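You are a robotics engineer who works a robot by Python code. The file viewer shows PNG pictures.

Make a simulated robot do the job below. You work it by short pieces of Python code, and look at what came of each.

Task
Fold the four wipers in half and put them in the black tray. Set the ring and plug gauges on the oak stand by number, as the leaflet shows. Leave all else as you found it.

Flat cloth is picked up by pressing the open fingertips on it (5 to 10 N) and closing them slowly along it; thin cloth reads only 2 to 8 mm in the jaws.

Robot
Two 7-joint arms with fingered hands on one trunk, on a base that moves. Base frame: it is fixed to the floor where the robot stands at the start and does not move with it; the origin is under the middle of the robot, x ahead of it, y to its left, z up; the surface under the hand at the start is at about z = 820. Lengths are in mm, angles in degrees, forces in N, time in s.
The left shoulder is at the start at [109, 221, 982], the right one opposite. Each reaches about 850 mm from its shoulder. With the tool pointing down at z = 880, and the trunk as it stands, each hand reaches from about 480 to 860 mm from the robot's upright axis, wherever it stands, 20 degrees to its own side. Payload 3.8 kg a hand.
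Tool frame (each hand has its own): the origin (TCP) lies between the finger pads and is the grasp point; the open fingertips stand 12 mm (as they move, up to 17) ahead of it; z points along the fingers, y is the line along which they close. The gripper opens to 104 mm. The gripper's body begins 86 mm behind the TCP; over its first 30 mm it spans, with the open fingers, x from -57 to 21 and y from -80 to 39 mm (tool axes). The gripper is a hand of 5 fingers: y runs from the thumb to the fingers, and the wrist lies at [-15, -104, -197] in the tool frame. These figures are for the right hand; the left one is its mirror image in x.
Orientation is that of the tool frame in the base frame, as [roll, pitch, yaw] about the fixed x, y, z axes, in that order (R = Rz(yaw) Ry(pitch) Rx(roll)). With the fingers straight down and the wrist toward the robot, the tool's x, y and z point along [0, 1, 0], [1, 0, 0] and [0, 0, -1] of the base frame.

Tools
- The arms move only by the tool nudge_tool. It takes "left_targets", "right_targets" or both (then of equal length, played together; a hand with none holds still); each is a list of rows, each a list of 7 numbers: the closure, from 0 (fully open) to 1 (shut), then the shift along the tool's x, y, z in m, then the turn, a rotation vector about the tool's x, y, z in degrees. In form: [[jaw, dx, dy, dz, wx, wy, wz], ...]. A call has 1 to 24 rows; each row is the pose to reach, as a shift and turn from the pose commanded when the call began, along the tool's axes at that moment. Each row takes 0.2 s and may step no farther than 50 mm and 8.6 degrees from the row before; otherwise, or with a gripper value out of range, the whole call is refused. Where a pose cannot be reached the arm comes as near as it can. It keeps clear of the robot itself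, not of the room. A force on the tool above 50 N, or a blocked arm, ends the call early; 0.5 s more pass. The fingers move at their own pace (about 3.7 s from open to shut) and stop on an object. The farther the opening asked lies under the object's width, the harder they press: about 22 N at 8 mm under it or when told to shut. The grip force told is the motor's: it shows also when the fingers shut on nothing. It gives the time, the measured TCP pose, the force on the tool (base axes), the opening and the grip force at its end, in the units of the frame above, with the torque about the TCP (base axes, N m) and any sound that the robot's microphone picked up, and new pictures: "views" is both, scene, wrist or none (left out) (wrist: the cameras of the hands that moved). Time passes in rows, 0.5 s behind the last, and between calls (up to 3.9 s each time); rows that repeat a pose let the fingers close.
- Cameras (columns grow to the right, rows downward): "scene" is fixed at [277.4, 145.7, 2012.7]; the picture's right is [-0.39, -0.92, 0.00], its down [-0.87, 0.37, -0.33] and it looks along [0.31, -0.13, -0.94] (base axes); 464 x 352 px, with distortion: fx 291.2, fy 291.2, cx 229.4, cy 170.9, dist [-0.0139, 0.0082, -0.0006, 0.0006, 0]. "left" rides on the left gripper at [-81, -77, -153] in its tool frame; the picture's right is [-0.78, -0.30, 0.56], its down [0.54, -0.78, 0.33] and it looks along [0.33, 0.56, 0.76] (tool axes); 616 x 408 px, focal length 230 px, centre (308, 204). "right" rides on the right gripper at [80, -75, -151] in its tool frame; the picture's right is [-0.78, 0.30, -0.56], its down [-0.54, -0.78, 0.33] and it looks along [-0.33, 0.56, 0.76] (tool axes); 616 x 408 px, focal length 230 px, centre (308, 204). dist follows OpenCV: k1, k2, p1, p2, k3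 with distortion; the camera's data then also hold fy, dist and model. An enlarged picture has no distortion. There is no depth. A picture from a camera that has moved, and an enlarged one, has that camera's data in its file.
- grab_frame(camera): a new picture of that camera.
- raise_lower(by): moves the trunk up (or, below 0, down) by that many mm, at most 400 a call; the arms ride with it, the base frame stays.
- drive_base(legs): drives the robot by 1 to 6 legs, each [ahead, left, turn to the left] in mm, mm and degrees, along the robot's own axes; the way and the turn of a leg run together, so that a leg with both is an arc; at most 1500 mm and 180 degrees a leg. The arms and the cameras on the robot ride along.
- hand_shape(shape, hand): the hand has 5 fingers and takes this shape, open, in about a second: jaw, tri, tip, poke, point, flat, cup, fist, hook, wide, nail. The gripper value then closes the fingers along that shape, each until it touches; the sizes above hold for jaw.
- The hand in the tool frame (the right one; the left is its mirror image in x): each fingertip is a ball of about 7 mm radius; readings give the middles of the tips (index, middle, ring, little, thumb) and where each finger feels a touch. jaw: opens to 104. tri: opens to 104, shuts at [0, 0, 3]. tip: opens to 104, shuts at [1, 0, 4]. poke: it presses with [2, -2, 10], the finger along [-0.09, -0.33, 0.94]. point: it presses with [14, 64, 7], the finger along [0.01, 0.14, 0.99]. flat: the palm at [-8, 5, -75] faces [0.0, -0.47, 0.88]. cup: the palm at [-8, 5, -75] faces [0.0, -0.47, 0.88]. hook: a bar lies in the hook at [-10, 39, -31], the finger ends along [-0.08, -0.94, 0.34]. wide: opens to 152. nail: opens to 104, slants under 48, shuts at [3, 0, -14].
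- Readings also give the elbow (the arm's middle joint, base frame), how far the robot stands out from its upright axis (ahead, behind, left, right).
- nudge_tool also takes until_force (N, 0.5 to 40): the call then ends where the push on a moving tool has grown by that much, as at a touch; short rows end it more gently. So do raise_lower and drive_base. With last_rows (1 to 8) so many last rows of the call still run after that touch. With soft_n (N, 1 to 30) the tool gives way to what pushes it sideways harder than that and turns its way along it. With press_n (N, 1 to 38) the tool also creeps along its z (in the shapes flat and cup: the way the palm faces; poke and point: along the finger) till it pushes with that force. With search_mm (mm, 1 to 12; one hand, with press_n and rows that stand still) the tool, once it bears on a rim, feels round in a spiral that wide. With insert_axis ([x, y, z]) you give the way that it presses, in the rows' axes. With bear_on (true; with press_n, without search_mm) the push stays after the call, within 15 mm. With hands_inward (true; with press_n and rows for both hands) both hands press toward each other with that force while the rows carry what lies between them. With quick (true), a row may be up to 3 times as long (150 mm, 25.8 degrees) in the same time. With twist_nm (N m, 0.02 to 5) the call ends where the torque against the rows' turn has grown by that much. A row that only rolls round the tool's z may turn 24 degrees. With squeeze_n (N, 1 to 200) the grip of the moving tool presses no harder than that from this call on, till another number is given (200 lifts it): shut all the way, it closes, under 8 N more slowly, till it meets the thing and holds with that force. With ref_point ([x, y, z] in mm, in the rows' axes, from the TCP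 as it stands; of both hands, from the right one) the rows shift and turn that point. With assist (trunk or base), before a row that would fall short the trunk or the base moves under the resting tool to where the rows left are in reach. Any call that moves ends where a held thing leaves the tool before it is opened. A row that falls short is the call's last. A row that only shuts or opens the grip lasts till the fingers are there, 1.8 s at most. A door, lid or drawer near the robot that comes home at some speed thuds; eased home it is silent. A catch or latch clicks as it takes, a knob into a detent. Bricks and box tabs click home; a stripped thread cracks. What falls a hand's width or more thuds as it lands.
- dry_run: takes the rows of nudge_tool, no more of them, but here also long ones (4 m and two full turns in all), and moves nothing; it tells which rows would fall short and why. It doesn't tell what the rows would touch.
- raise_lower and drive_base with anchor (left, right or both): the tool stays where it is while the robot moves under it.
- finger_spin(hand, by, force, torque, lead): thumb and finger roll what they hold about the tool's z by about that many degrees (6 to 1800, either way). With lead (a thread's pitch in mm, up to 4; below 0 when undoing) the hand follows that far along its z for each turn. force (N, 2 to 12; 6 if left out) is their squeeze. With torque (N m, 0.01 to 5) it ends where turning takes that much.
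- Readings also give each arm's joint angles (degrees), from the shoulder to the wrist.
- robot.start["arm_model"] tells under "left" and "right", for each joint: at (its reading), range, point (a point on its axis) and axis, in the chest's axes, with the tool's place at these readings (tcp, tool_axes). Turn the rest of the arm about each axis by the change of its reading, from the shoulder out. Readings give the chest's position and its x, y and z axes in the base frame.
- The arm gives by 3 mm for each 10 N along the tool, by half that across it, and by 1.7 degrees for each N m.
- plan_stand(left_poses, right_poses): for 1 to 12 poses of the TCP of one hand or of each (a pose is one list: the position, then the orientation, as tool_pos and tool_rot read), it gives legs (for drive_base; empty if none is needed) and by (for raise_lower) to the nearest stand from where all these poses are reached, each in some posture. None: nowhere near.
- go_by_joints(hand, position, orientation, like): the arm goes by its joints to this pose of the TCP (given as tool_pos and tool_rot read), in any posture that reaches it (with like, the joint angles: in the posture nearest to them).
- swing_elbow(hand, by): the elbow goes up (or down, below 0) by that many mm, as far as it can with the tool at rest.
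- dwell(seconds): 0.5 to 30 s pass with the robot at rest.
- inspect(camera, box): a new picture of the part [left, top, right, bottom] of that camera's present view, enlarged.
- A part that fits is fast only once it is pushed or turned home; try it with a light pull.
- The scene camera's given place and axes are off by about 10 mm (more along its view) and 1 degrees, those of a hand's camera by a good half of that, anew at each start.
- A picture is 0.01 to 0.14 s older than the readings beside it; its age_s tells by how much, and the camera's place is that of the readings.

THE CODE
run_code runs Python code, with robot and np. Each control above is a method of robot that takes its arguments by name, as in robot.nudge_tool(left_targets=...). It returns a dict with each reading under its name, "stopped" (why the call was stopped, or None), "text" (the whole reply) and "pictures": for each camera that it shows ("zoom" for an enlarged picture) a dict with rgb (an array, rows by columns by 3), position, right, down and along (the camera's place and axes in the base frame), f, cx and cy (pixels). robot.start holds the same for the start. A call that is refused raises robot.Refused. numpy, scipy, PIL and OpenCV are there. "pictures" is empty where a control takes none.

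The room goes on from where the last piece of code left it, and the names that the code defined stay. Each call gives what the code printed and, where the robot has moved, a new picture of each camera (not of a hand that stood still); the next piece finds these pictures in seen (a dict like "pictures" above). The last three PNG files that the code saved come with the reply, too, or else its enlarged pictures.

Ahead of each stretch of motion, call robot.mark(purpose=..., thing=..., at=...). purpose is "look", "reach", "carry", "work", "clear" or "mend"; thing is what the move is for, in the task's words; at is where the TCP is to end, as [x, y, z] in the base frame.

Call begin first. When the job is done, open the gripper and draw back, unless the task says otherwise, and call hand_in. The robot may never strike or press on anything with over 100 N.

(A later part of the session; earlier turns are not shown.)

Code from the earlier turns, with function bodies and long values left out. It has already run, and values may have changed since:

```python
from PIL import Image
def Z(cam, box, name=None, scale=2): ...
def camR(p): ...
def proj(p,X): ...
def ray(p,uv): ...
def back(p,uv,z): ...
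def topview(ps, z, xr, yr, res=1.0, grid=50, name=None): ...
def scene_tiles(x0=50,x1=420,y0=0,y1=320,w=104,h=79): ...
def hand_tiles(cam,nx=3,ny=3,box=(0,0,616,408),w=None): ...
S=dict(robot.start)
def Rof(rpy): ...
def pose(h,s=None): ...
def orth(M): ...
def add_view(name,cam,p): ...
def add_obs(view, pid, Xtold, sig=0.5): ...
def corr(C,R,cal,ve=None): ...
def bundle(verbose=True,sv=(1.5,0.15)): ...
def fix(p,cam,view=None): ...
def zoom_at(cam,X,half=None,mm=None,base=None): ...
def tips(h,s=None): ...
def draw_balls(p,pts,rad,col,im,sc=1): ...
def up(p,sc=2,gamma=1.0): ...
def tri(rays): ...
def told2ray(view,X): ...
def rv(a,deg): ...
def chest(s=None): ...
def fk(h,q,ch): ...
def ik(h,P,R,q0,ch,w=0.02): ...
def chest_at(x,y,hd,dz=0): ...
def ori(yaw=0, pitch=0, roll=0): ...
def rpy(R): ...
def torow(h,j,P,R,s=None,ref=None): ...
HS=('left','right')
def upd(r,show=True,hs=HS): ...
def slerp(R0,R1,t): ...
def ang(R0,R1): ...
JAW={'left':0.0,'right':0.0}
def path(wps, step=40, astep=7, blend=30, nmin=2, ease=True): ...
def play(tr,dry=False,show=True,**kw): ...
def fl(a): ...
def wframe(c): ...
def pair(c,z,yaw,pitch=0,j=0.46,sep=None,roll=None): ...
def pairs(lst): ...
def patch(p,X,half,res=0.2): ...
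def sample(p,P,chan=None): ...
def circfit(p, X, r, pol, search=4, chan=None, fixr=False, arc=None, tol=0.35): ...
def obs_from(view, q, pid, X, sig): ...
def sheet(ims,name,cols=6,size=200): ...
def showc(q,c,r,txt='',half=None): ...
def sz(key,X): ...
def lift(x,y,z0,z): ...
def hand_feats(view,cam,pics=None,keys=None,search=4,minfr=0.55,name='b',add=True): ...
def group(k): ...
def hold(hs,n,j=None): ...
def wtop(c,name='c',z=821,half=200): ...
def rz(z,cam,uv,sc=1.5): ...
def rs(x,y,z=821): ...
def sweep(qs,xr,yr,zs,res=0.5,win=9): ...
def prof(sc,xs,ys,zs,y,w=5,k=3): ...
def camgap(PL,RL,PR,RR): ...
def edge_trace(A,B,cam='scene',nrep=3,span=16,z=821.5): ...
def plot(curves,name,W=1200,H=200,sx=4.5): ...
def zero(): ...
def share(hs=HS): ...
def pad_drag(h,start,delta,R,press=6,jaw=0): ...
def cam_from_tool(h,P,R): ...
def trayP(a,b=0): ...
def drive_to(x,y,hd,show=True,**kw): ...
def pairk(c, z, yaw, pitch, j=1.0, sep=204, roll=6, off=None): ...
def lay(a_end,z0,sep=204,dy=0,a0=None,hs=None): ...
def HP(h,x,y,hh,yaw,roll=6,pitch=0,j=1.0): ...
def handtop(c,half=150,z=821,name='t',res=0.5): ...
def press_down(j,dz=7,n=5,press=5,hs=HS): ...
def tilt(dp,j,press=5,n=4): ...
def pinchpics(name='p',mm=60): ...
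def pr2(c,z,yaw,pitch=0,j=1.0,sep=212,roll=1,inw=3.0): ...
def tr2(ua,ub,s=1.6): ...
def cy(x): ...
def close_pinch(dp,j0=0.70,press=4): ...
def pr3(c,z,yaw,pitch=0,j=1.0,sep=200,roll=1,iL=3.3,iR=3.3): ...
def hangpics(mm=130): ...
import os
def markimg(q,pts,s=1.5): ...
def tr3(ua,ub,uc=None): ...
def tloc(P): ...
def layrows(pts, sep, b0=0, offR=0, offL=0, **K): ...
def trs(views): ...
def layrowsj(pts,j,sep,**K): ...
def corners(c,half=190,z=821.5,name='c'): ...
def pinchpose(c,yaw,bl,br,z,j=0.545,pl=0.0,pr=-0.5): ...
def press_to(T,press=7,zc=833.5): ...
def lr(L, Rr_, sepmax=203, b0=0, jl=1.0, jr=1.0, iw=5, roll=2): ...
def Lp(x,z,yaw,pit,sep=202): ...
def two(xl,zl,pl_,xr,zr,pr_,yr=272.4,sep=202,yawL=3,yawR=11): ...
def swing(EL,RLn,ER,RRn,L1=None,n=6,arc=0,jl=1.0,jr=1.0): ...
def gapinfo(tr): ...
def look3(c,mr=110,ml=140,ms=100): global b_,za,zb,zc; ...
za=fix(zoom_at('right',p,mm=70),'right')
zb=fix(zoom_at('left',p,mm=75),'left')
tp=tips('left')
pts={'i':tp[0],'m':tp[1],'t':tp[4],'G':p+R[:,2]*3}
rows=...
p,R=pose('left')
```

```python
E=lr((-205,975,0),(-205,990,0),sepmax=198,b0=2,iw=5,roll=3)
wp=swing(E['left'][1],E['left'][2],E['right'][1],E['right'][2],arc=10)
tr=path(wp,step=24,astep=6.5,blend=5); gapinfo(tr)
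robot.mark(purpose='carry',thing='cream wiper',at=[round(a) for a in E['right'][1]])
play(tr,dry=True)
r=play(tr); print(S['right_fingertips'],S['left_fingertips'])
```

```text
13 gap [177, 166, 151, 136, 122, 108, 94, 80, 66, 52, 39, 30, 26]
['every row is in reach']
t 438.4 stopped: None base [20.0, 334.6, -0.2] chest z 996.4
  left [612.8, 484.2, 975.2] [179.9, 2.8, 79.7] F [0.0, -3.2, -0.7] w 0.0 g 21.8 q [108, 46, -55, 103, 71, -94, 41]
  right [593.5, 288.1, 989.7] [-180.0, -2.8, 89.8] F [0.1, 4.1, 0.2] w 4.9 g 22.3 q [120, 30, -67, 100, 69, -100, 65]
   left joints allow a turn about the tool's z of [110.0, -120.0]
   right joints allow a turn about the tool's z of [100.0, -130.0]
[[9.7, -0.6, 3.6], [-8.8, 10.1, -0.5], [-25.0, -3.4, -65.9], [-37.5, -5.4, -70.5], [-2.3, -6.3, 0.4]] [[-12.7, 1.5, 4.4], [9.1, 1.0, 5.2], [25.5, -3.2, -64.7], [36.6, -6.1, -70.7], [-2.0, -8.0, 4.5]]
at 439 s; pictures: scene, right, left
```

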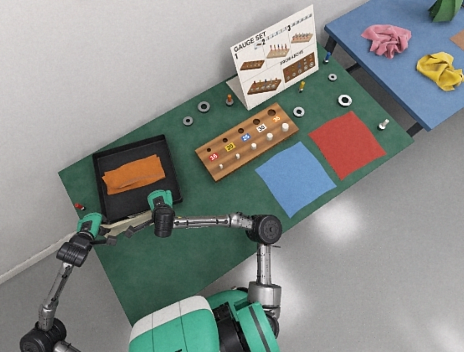

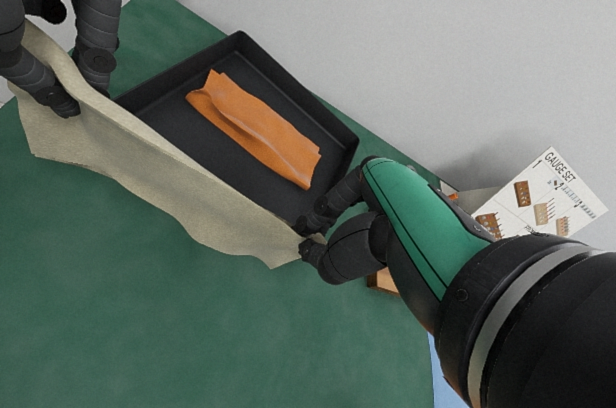

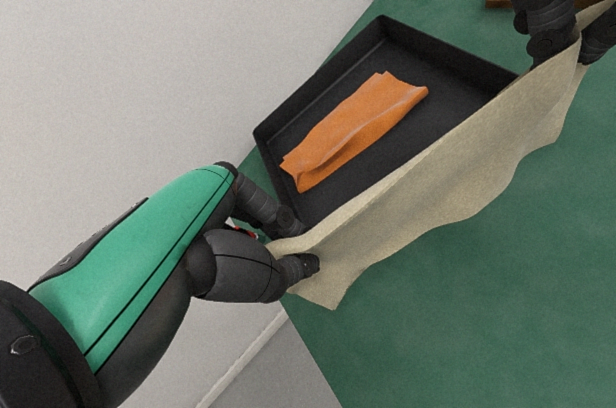

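```python
za,zb=hangpics(mm=130)
```

```text
at 439 s; pictures: p.png, s.png
```

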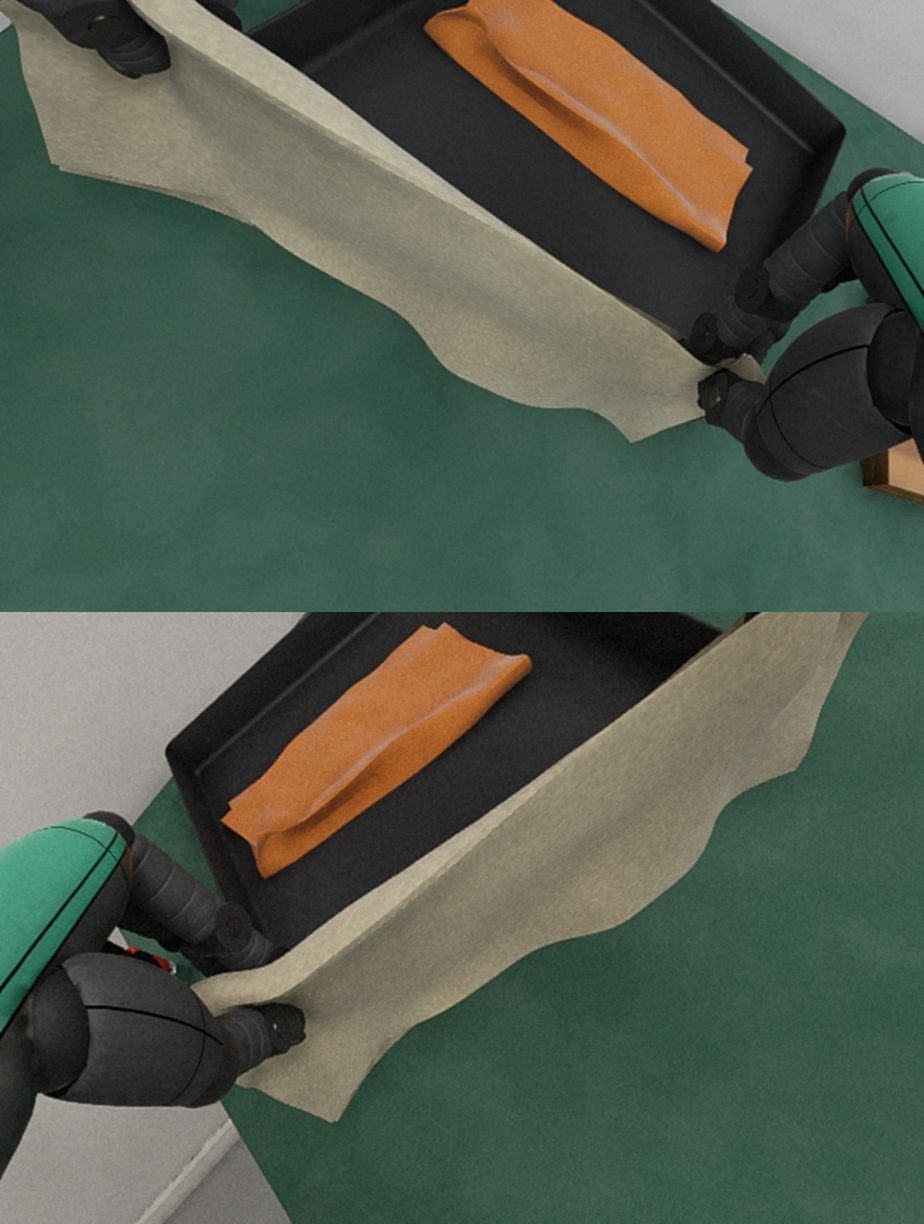

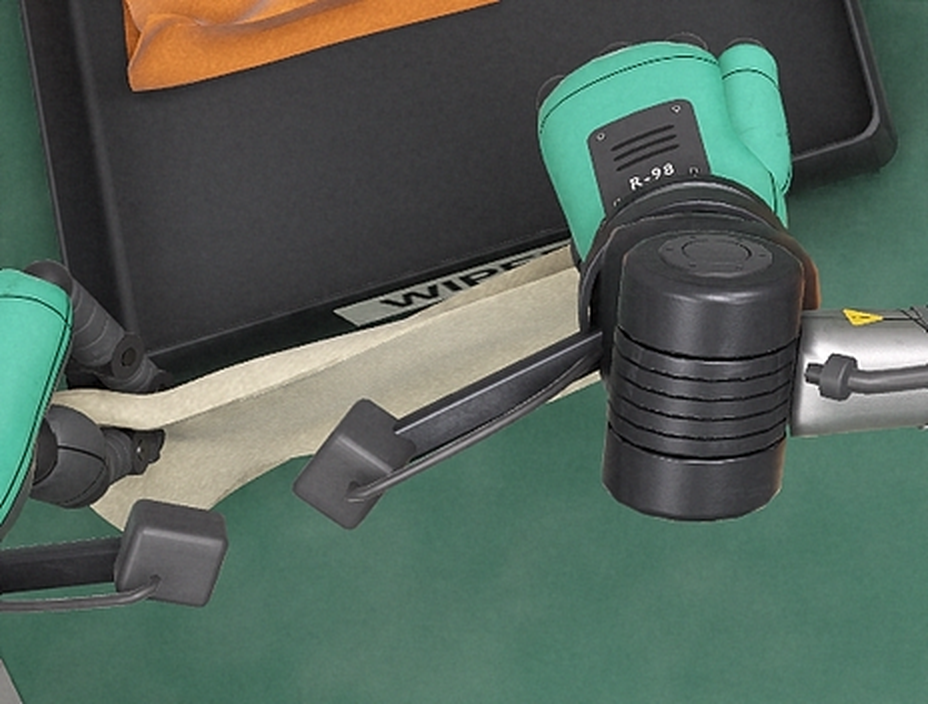

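```python
kw=dict(sepmax=194,b0=2,iw=5,roll=3)
W=[lr((-205,930,-6),(-205,944,-6),**kw),lr((-155,908,-10),(-150,920,-10),**kw),lr((-105,884,-12),(-96,892,-12),**kw),lr((-58,852,-14),(-46,853,-14),**kw)]
tr=path(pairs(W),step=20,astep=5,blend=14); gapinfo(tr)
robot.mark(purpose='carry',thing='cream wiper',at=[round(a) for a in tr['right'][-1][1]])
play(tr,dry=True)
r=play(tr)
b_=robot.grab_frame(camera='scene')['pictures']['scene']; _=wtop((808,365),'c',half=190,z=826)
handtop((740,372),half=160,z=826); os.remove('_t.png')
```

```text
14 gap [24, 22, 20, 18, 18, 17, 16, 16, 16, 15, 15, 15, 14, 14]
['every row is in reach']
t 442.0 stopped: None base [20.0, 334.6, -0.2] chest z 996.7
  left [759.3, 468.6, 851.5] [-165.9, 3.2, 80.3] F [-0.2, -2.7, -0.8] w 0.0 g 22.7 q [108, 17, -64, 46, 67, -84, 16]
  right [754.6, 274.4, 853.5] [-165.9, -2.9, 88.9] F [0.1, 2.9, 0.7] w 4.9 g 22.3 q [112, 8, -72, 43, 67, -83, 34]
   left joints allow a turn about the tool's z of [30.0, -50.0]
   right joints allow a turn about the tool's z of [30.0, -40.0]
at 442 s; pictures: scene, right, left, c.png, t.png
```

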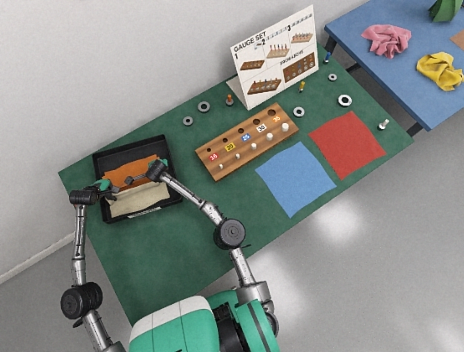

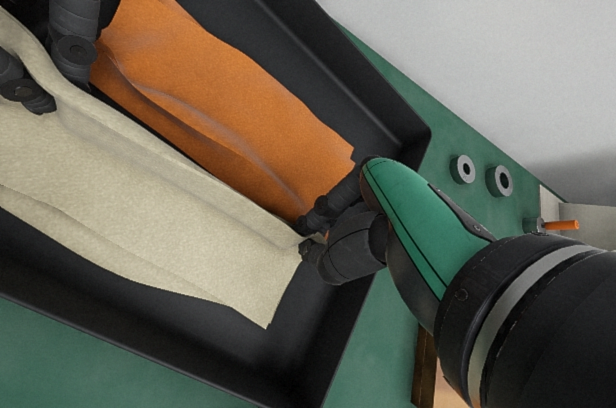

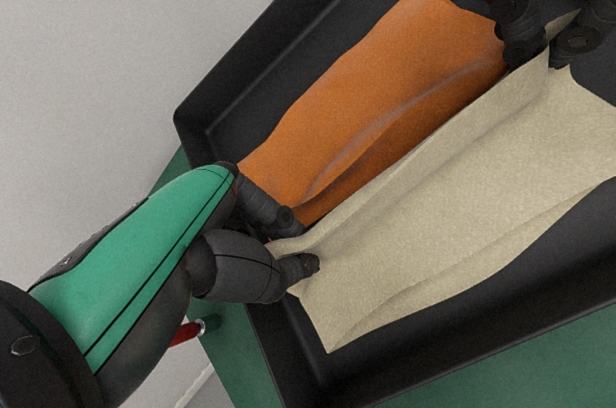

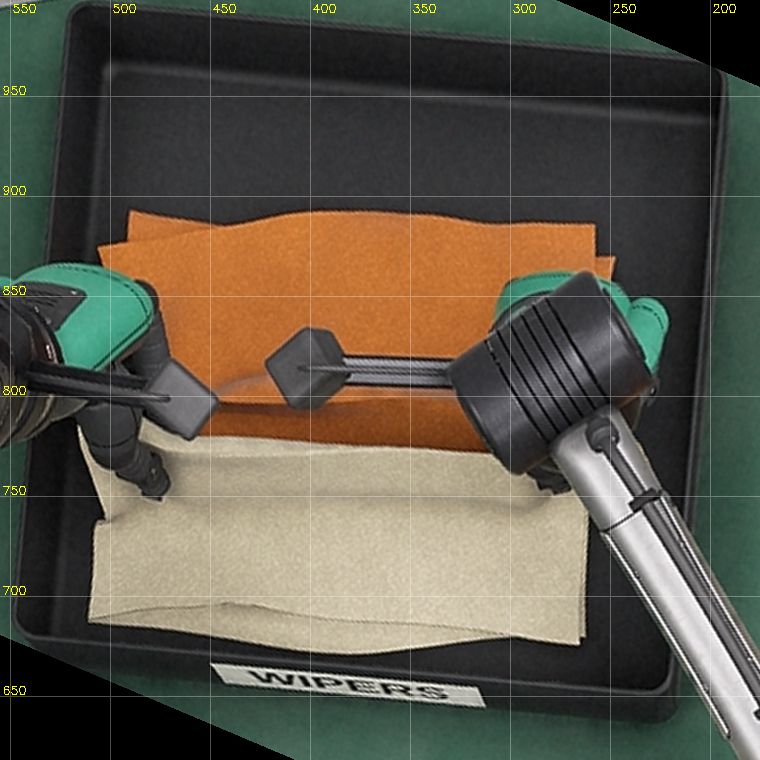

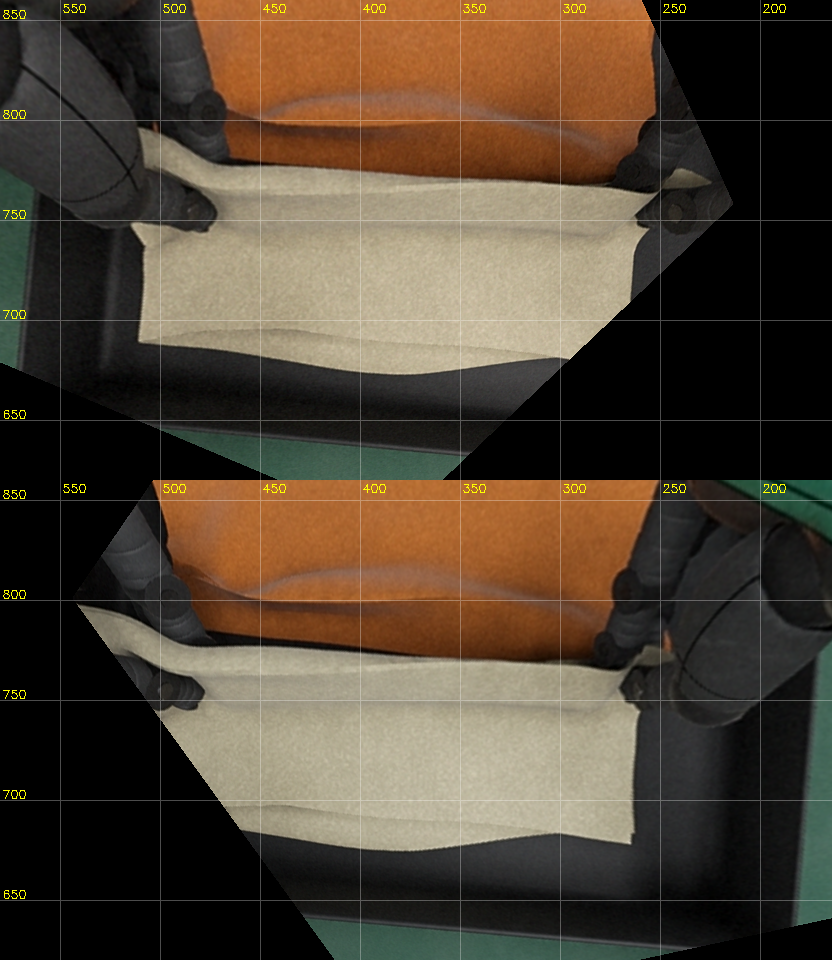

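```python
robot.mark(purpose='clear',thing='cream wiper',at=[790,268,905])
kw=dict(sepmax=194,b0=2,iw=5,roll=3,jl=0.58,jr=0.58)
A=lr((-50,860,-13),(-40,860,-13),**kw)
tr={h:[(0.58,pose(h)[0]+(A[h][1]-pose(h)[0])*t,A[h][2]) for t in (0.1,0.25,0.45,0.65,0.85,1.0,1.0)] for h in HS}
JAW['left']=JAW['right']=0.58
kw['sepmax']=200
W=[A,lr((-18,866,-6),(-14,866,-6),**kw),lr((-8,905,0),(-8,905,0),**kw)]
t2=path(pairs(W),step=14,astep=4,blend=8)
tr={h:tr[h]+t2[h][2:] for h in HS}; gapinfo(tr)
r=play(tr)
b_=robot.grab_frame(camera='scene')['pictures']['scene']; _=wtop((808,365),'c',half=190,z=826)
```

```text
14 gap [15, 15, 15, 15, 15, 15, 15, 18, 21, 24, 25, 26, 26, 27]
t 445.2 stopped: None base [20.0, 334.6, -0.2] chest z 996.6
  left [809.6, 467.1, 905.1] [-179.9, 3.0, 79.8] F [0.5, 0.0, -0.9] w 43.7 g 0.0 q [111, 16, -61, 42, 63, -73, 14]
  right [790.3, 267.5, 904.5] [-179.7, -3.0, 89.6] F [-0.1, 0.5, 0.4] w 45.1 g 0.1 q [115, 12, -74, 49, 63, -74, 38]
   left joints allow a turn about the tool's z of [20.0, -50.0]
   right joints allow a turn about the tool's z of [40.0, -40.0]
at 445 s; pictures: scene, right, left, c.png
```

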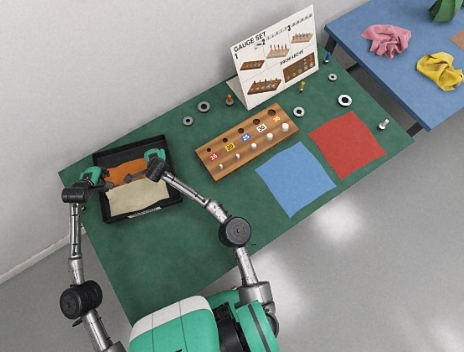

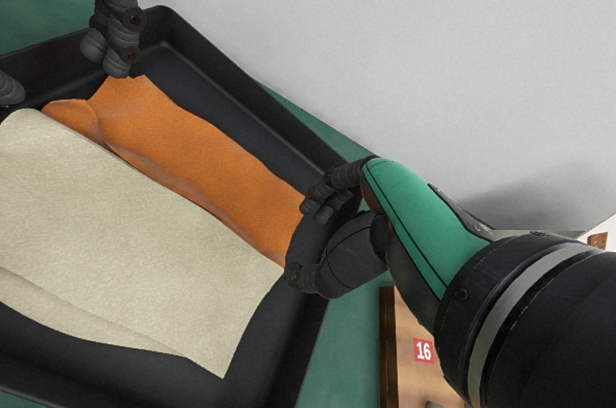

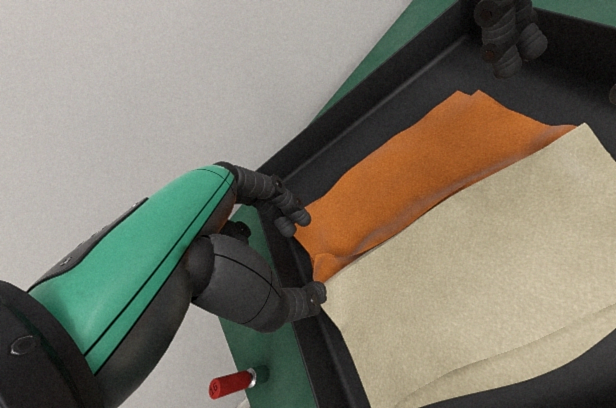

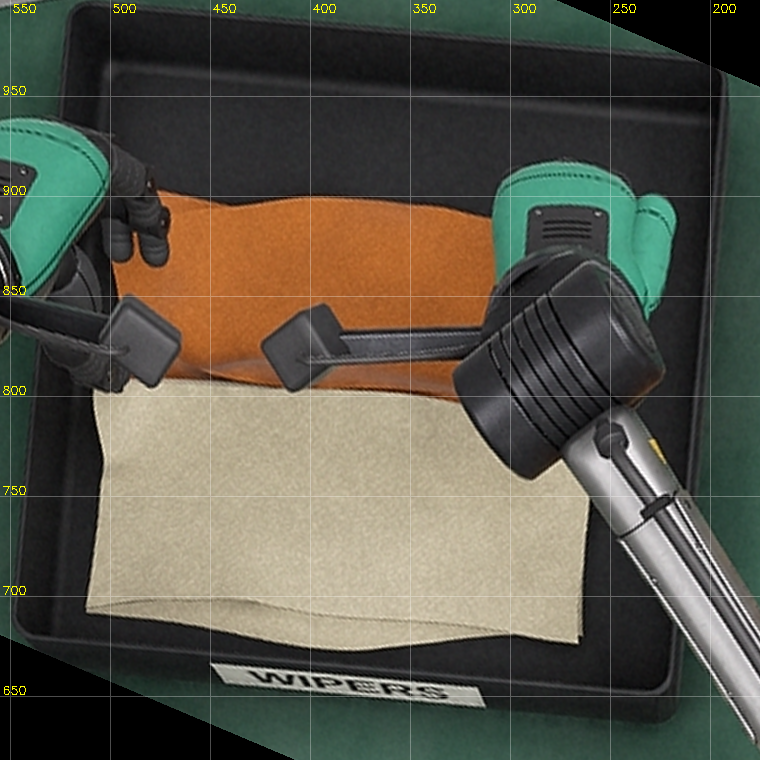

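```python
XY=corners((547.6,-258.2))
def cloth_geo(XY,c,yaw):
    u=rv([0,0,1],yaw)[:2,:2]; loc=(XY-c)@u
    CC=np.array([XY[np.argmax(loc@s)] for s in ([1,1],[1,-1],[-1,-1],[-1,1])]); ml=(CC[0]+CC[3])/2; mr=(CC[1]+CC[2])/2
    yaw=np.degrees(np.arctan2(-(ml-mr)[0],(ml-mr)[1])); c=(ml+mr)/2; u=rv([0,0,1],yaw)[:2,:2]; loc=(XY-c)@u; k=abs(loc[:,0])<25
    bl=loc[k&(loc[:,1]>0),1].mean(); br=loc[k&(loc[:,1]<0),1].mean()
    for b in (bl-22,0,br+22):
        kk=abs(loc[:,1]-b)<3; print('b',round(b),'far',loc[kk&(loc[:,0]>0),0].mean().round(1),'near',loc[kk&(loc[:,0]<0),0].mean().round(1))
    print(CC.tolist(),c.round(1),round(yaw,1),round(bl,1),round(br,1)); return c,yaw,bl,br
gB=cloth_geo(XY,np.array([547.6,-258.2]),10.2)
T=pinchpose(gB[0],gB[1],gB[2]-22,gB[3]+22,832)
for bx,by in [(-10,-290),(10,-270)]:
    ch=chest_at(bx,by,0); print(bx,by,[ (lambda o:(o[0].round().astype(int).tolist(),round(o[1],1)))(ik(h,T[h][1],T[h][2],np.array([100,43,-71,120,53,-95,70]),ch)) for h in HS])
```

```text
b 100 far 126.4 near -121.6
b 0 far 133.6 near -119.9
b -108 far 125.4 near -124.3
[[650.0, -113.0], [695.0, -357.0], [447.0, -401.0], [402.0, -158.0]] [ 548.5 -257.2] 10.5 122.4 -130.4
-10 -290 [([98, 51, -69, 124, 54, -94, 74], np.float64(0.0)), ([99, 43, -69, 112, 58, -82, 53], np.float64(0.0))]
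10 -270 [([98, 48, -69, 127, 54, -98, 78], np.float64(0.0)), ([98, 48, -68, 118, 59, -82, 53], np.float64(0.0))]
at 445 s; pictures: c.png
```

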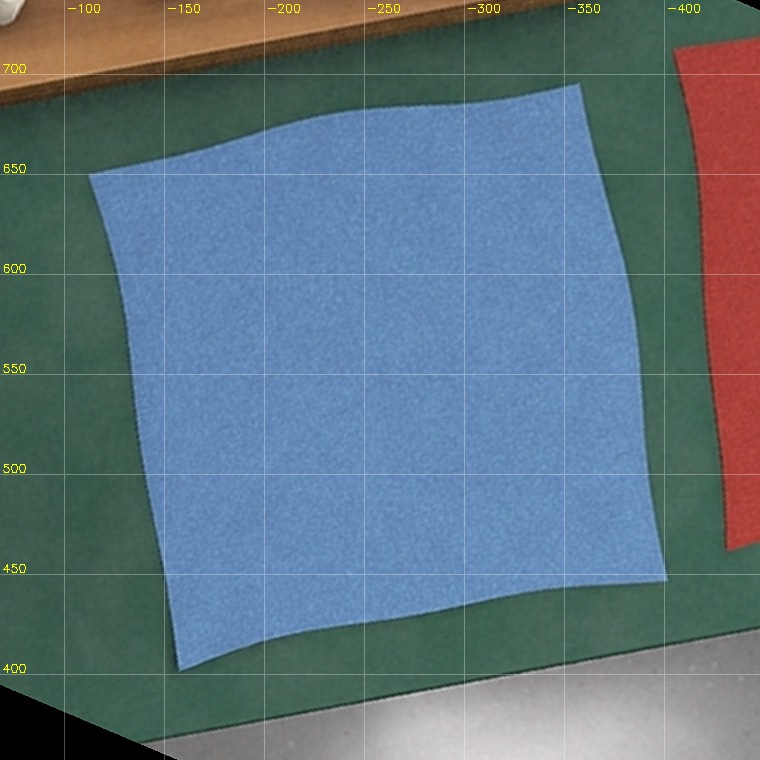

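```python
def pinchpose(c,yaw,bl,br,z,j=0.52,pl=0.0,pr=-0.5,dl=0,dr=0):
    Rz=rv([0,0,1],yaw); C=np.array([c[0],c[1],z],float)
    return {'left':(j,C+Rz@[dl,bl,0],ori(yaw-3.5,pl,-1.3)),'right':(j,C+Rz@[dr,br,0],ori(yaw+3.5,pr,1.3))}
TB=pinchpose(gB[0],gB[1],gB[2]-22,gB[3]+26,841,dl=1.5,dr=0.5); print(camgap(*TB['left'][1:],*TB['right'][1:]))
BS=np.array([0,-275,0.]); b=S['robot x, y, heading']; sh=np.array([b[0],b[1],0])-BS
robot.mark(purpose='reach',thing='blue wiper',at=[round(a) for a in TB['right'][1]])
wp={h:[(0.52,pose(h)[0]+[-40,0,30],pose(h)[1]),(0.52,TB[h][1]+sh+[0,0,85],TB[h][2])] for h in HS}
tr=path(wp,step=38,astep=6,blend=25); gapinfo(tr)
r=play(tr,show=False)
r=drive_to(0,-275,0,show=False)
tr=path({h:[TB[h]] for h in HS},step=26,astep=5); r=play(tr); zero()
for h in HS: print(h,TB[h][1].round(1),tips(h)[[0,1,4]].round(1).tolist())
handtop((555,-258),half=190); os.remove('_t.png')
```

```text
16.858623576979696
10 gap [27, 27, 25, 23, 21, 20, 18, 17, 17, 17]
t 453.1 stopped: None base [-6.3, -292.2, 0.0] chest z 997.0
  left [532.0, -157.8, 841.0] [180.0, 1.3, 97.1] F [0.4, 0.0, -0.4] w 48.9 g 0.1 q [97, 51, -65, 126, 54, -96, 74]
  right [568.1, -359.4, 841.2] [-179.6, -1.0, 104.1] F [0.1, 0.6, 0.6] w 49.1 g 0.0 q [102, 44, -72, 114, 61, -82, 54]
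   left joints allow a turn about the tool's z of [230.0, -130.0]
   right joints allow a turn about the tool's z of [150.0, -190.0]
left [ 531.7 -158.3  841. ] [[564.8, -163.2, 837.3], [562.8, -145.4, 837.2], [499.7, -161.6, 837.6]]
right [ 568.  -359.8  841. ] [[595.4, -342.3, 837.5], [601.4, -361.1, 836.6], [536.2, -367.8, 839.0]]
at 453 s; pictures: scene, right, left, t.png
```

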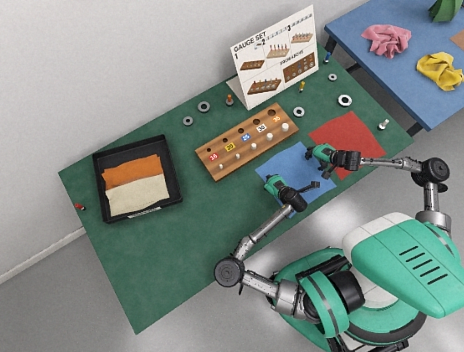

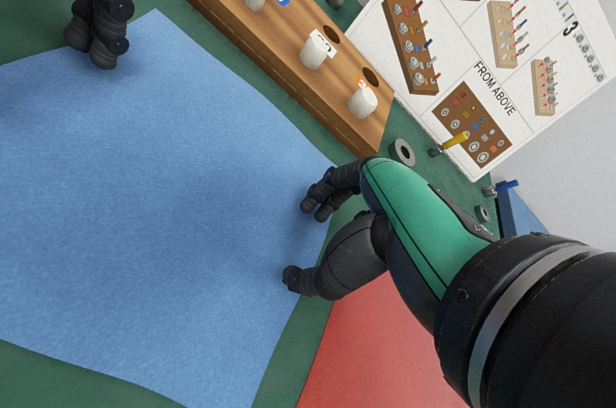

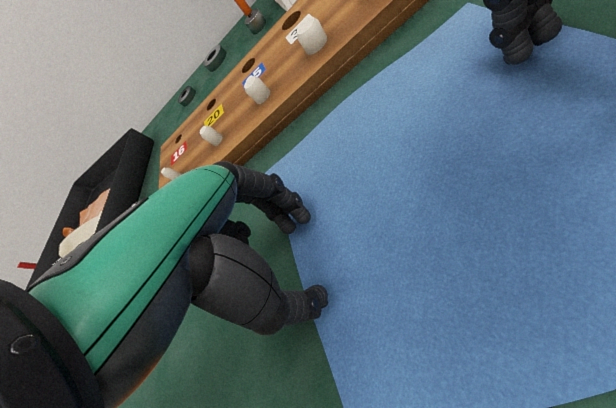

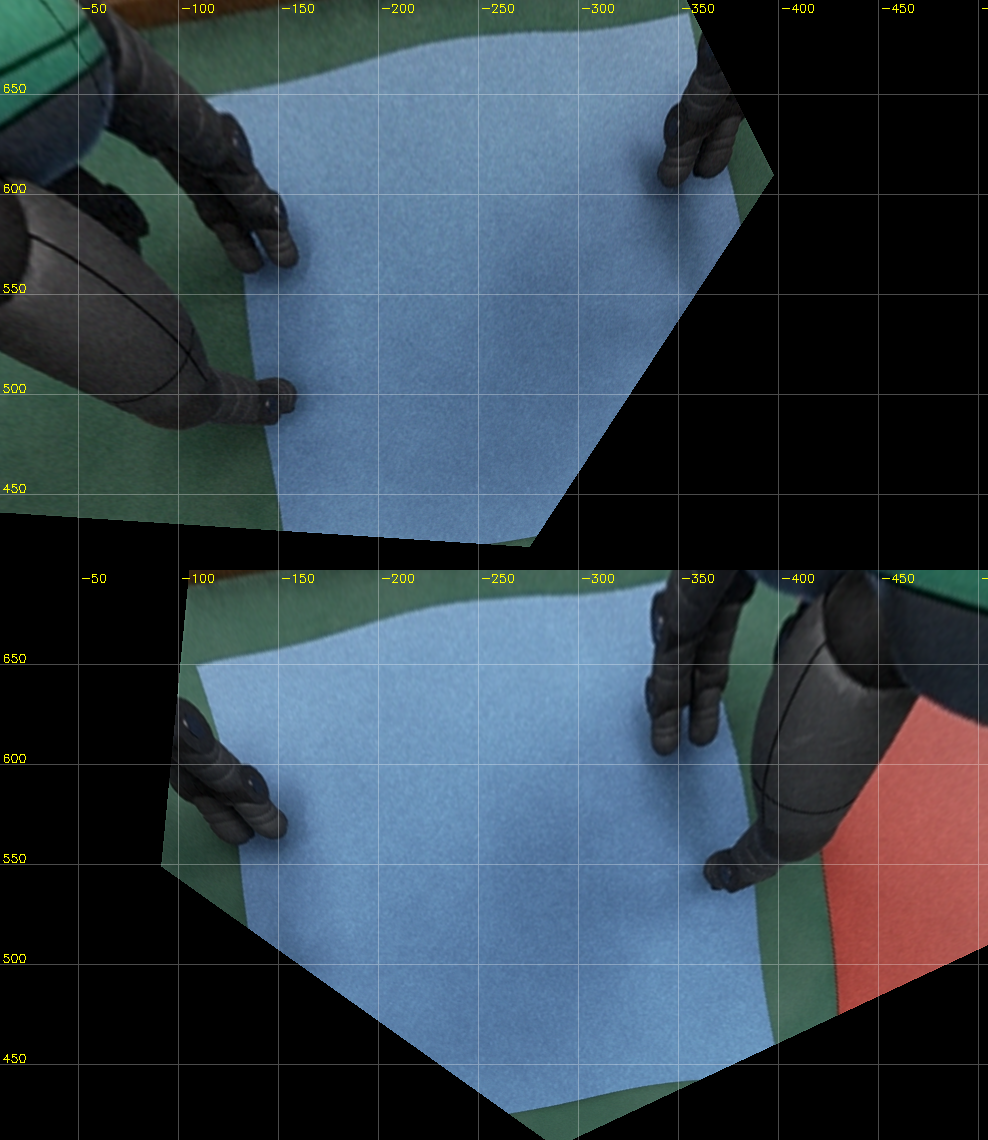

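```python
r=press_to(TB,press=8)
def hemx(c,yaw,bs,name=None):
    # far hem position along the cloth's axis, at the given side offsets, from the scene camera
    XY=corners(c,name=name or '_c'); 
    if not name: os.remove('_c.png')
    u=rv([0,0,1],yaw)[:2,:2]; loc=(XY-c)@u
    return [(b,round(float(loc[abs(loc[:,1]-b)<3,0].max()),1),round(float(loc[abs(loc[:,1]-b)<3,0].min()),1)) for b in bs]
print(hemx(gB[0],gB[1],(60,30,0,-30,-60),name='c'))
```

```text
t 454.8 stopped: None base [-6.3, -292.2, 0.0] chest z 997.0
  left [531.1, -157.8, 832.6] [179.8, 1.3, 96.7] F [0.8, 0.7, 8.7] w 49.7 g 0.2 q [95, 51, -66, 126, 53, -95, 74]
  right [567.5, -359.4, 832.8] [-180.0, -1.7, 104.0] F [1.5, -0.4, 8.6] w 49.4 g 0.0 q [101, 44, -72, 115, 60, -80, 55]
   left_mean force [0.92, 0.69, 10.41]
   right_mean force [1.28, 0.08, 10.24]
   left joints allow a turn about the tool's z of [230.0, -120.0]
   right joints allow a turn about the tool's z of [140.0, -190.0]
left load 9.1 centre x,y 5.4 -4.3 tips [[-9.3, 31.9, 3.9], [8.8, 32.4, 4.0], [0.3, -32.5, 3.4]]
right load 8.0 centre x,y -5.8 1.8 tips [[9.9, 30.7, 3.7], [-9.8, 31.9, 4.2], [0.7, -31.6, 2.6]]
left [[563.9, -163.4, 829.0], [562.3, -145.4, 828.5], [498.8, -161.4, 829.1]]
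right [[594.9, -342.3, 829.4], [600.8, -361.1, 828.3], [536.7, -366.3, 830.2]]
[(60, 129.1, 54.3), (30, 132.6, -119.5), (0, 134.3, -120.2), (-30, 132.3, -119.4), (-60, 128.3, -119.5)]
at 455 s; pictures: scene, right, left, c.png
```

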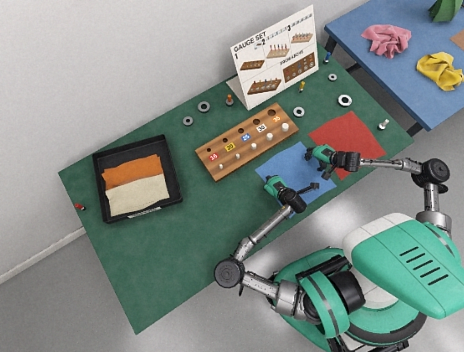

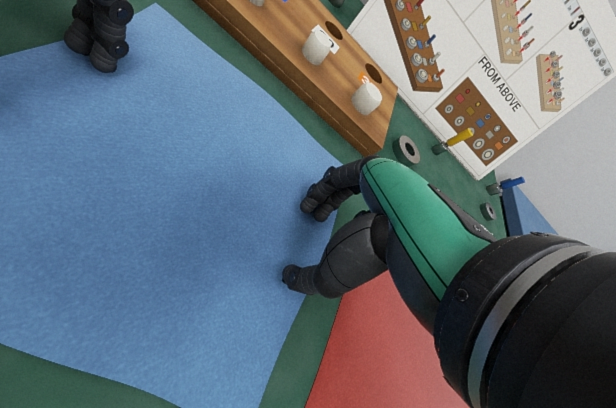

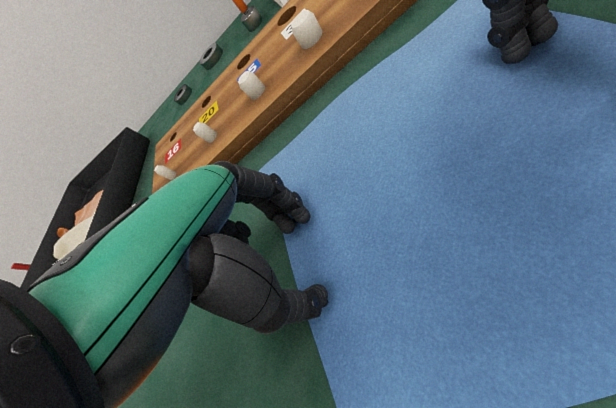

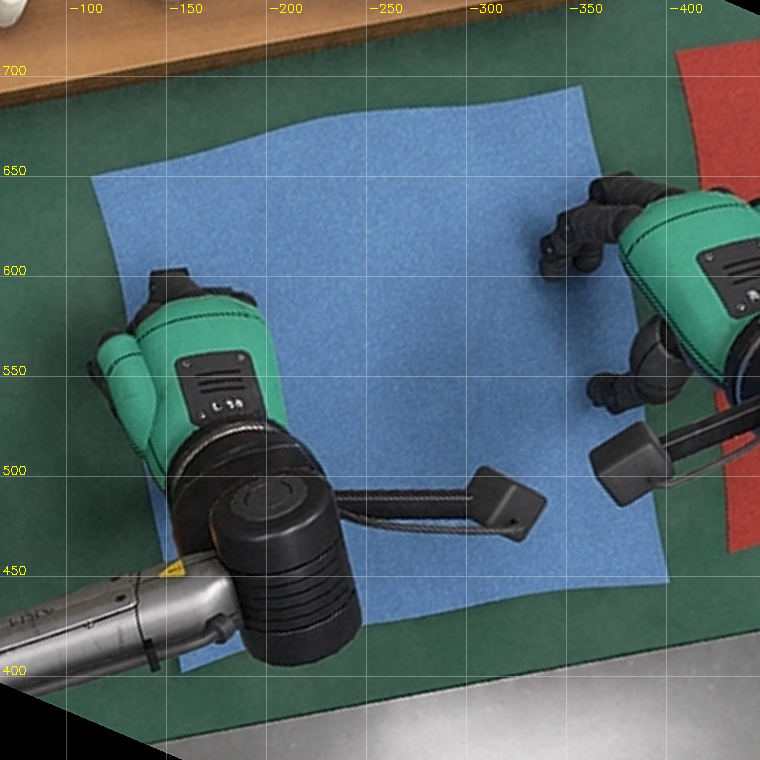

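```python
robot.mark(purpose='work',thing='blue wiper',at=[568,-359,832])
def corner4(c,yaw,name='c'):
    XY=corners(c,name=name); u=rv([0,0,1],yaw)[:2,:2]; loc=(XY-c)@u
    return np.array([loc[np.argmax(loc@s)] for s in ([1,1],[1,-1],[-1,-1],[-1,1])]).round(1)
js=list(np.linspace(0.52,0.70,7)[1:])+[0.70]*2
rows={'left_targets':[[float(j),0,0,0,0.25,0,0] for j in js],'right_targets':[[float(j),0,0,0,0.1,0,0] for j in js]}
r=upd(robot.nudge_tool(**rows,press_n=8)); JAW['left']=JAW['right']=0.70; share()
print(corner4(gB[0],gB[1]).tolist()); pinchpics()
```

```text
t 456.1 stopped: stopped in row 3 (left hand): the held thing left the tool; the commanded pose is now the measured one base [-6.3, -292.1, 0.0] chest z 996.9
  left [532.7, -157.9, 832.1] [179.7, 1.5, 96.8] F [1.2, -0.2, 3.3] w 39.7 g 0.1 q [95, 51, -66, 126, 53, -95, 74]
  right [570.2, -358.6, 832.7] [179.9, -1.7, 103.9] F [2.1, 1.0, 3.8] w 38.6 g 0.1 q [101, 44, -72, 115, 59, -80, 55]
   left_mean force [0.29, -0.4, 6.13]
   right_mean force [1.21, 0.85, 5.45]
   left joints allow a turn about the tool's z of [230.0, -120.0]
   right joints allow a turn about the tool's z of [140.0, -190.0]
   stopped in row 3 (left hand) the held thing left the tool; the commanded pose is now the measured one
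left load 3.7 centre x,y 3.5 0.7 tips [[-9.4, 30.1, 3.2], [9.1, 26.1, 3.1], [-0.7, -25.9, 2.8]]
right load 3.2 centre x,y 12.9 -7.2 tips [[9.0, 30.9, 3.7], [-8.6, 26.8, 4.0], [-0.4, -25.0, 4.0]]
[[123.2, 121.9], [119.3, -125.0], [-114.1, -125.1], [-112.8, 30.8]]
at 457 s; pictures: scene, right, left, c.png, p.png
```

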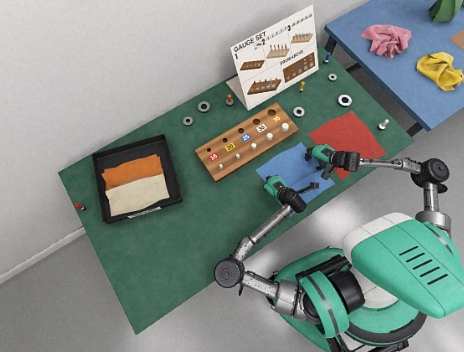

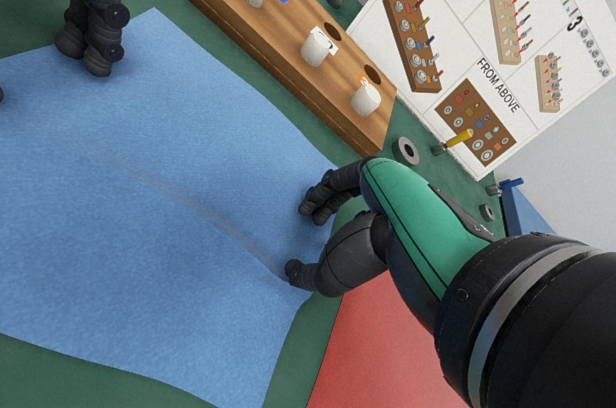

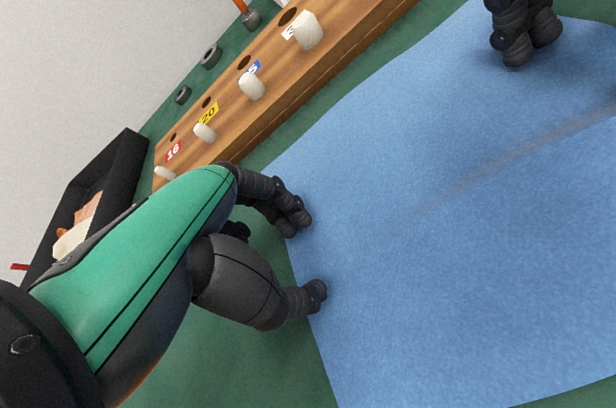

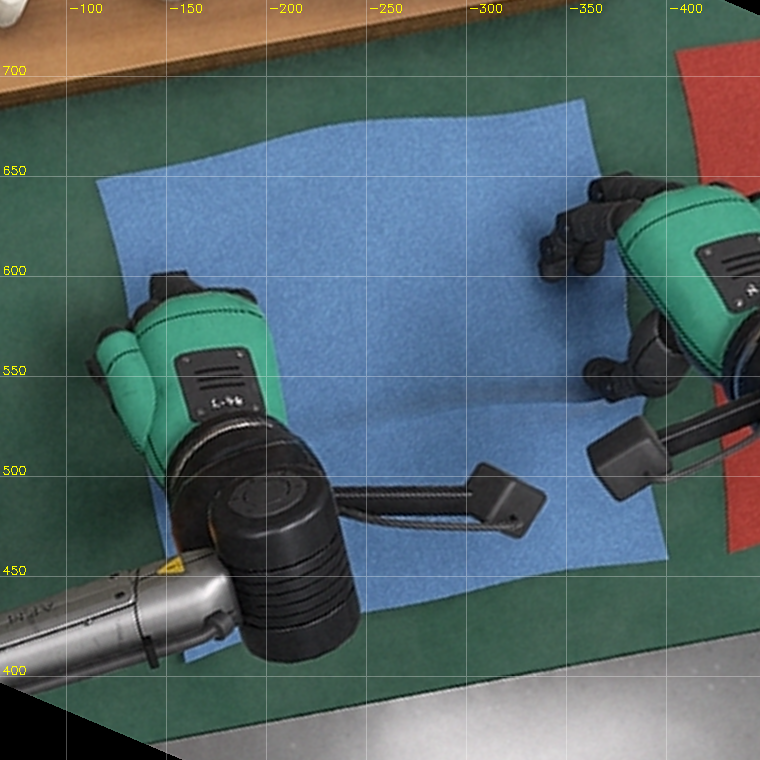

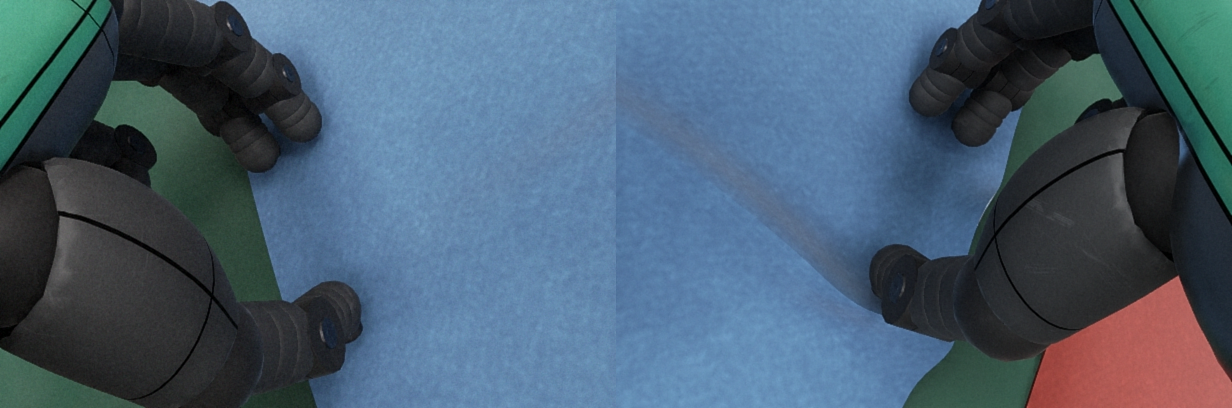

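```python
qs=[fix(zoom_at(h,[552,-265,826],mm=95),h) for h in HS]
zs=np.arange(812,850,0.7)
xs,ys,H_,Q_,sc=sweep(qs,(480,630),(-370,-150),zs,res=0.4,win=9)
Image.fromarray(np.vstack([prof(sc,xs,ys,zs,y,k=3,w=8) for y in (-185,-220,-260,-300,-325,-340)])).save('z.png')
b_=robot.grab_frame(camera='scene')['pictures']['scene']; z=zoom_at('scene',[565,-365,825],mm=60,base=b_); Image.fromarray(z['rgb']).resize((928,704),Image.LANCZOS).save('s.png')
```

```text
at 457 s; pictures: z.png, s.png
```

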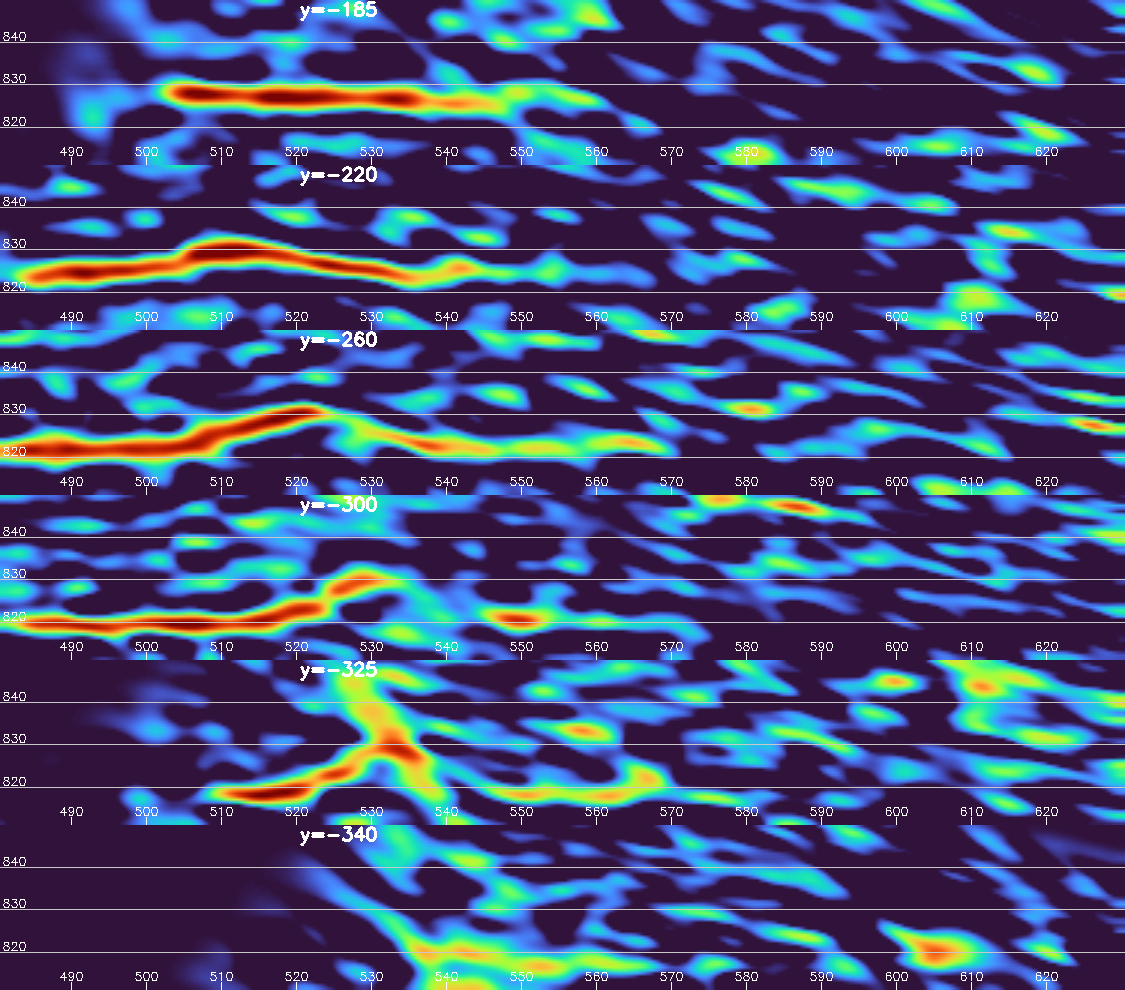

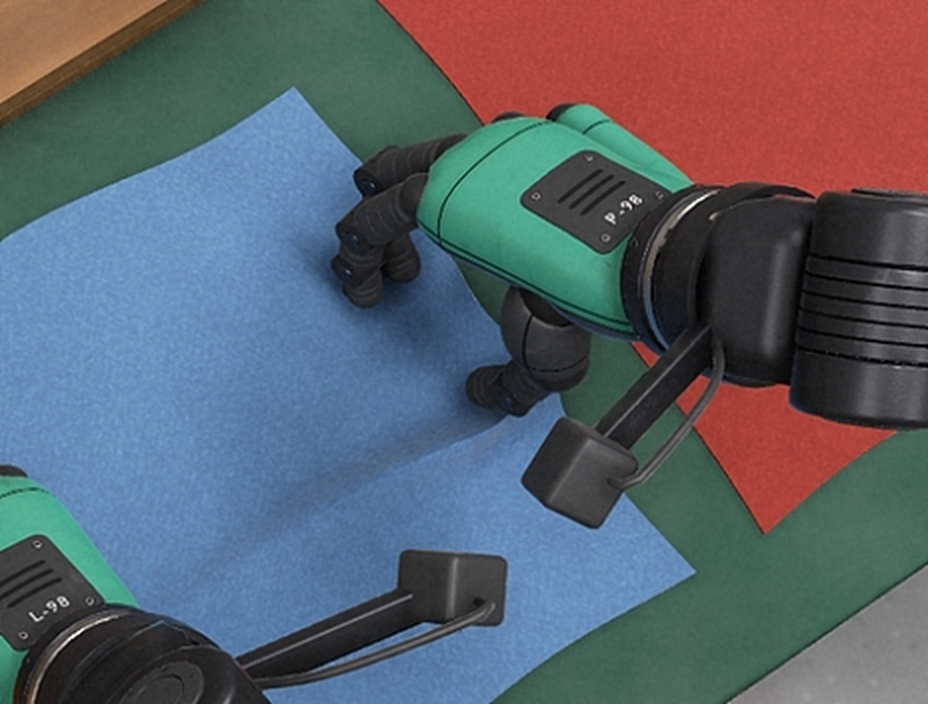

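```python
rows={h+'_targets':[[0.61,0,0,0,0,0,0]]*3+[[0.80,0,0,0,0,0,0]]*3 for h in HS}
r=upd(robot.nudge_tool(**rows,press_n=8)); JAW['left']=JAW['right']=0.80; share()
print(corner4(gB[0],gB[1]).tolist()); pinchpics()
```

```text
t 459.0 stopped: stopped in row 4 (left hand): the held thing left the tool; the commanded pose is now the measured one base [-6.4, -292.2, 0.0] chest z 997.1
  left [531.4, -158.3, 831.7] [179.6, 1.5, 96.7] F [-2.0, -0.3, 5.6] w 19.7 g 0.1 q [95, 51, -66, 126, 53, -95, 74]
  right [568.6, -358.3, 831.9] [179.7, -1.8, 104.0] F [0.2, 1.0, 3.4] w 13.8 g 11.0 q [101, 44, -72, 115, 59, -80, 55]
   left_mean force [-0.14, -0.01, 6.44]
   right_mean force [1.98, 1.15, 6.47]
   left joints allow a turn about the tool's z of [230.0, -130.0]
   right joints allow a turn about the tool's z of [140.0, -190.0]
   stopped in row 4 (left hand) the held thing left the tool; the commanded pose is now the measured one
left load 6.0 centre x,y 3.5 19.9 tips [[-8.9, 17.1, 4.2], [9.4, 15.6, 2.8], [-0.4, -15.0, 1.7]]
right load 2.8 centre x,y 6.1 12.2 tips [[8.0, 10.6, 3.4], [-9.3, 12.1, 2.4], [2.1, -3.4, 0.6]]
[[122.7, 116.4], [105.8, -131.7], [-115.5, -124.3], [-112.3, 30.7]]
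at 459 s; pictures: scene, right, left, c.png, p.png
```

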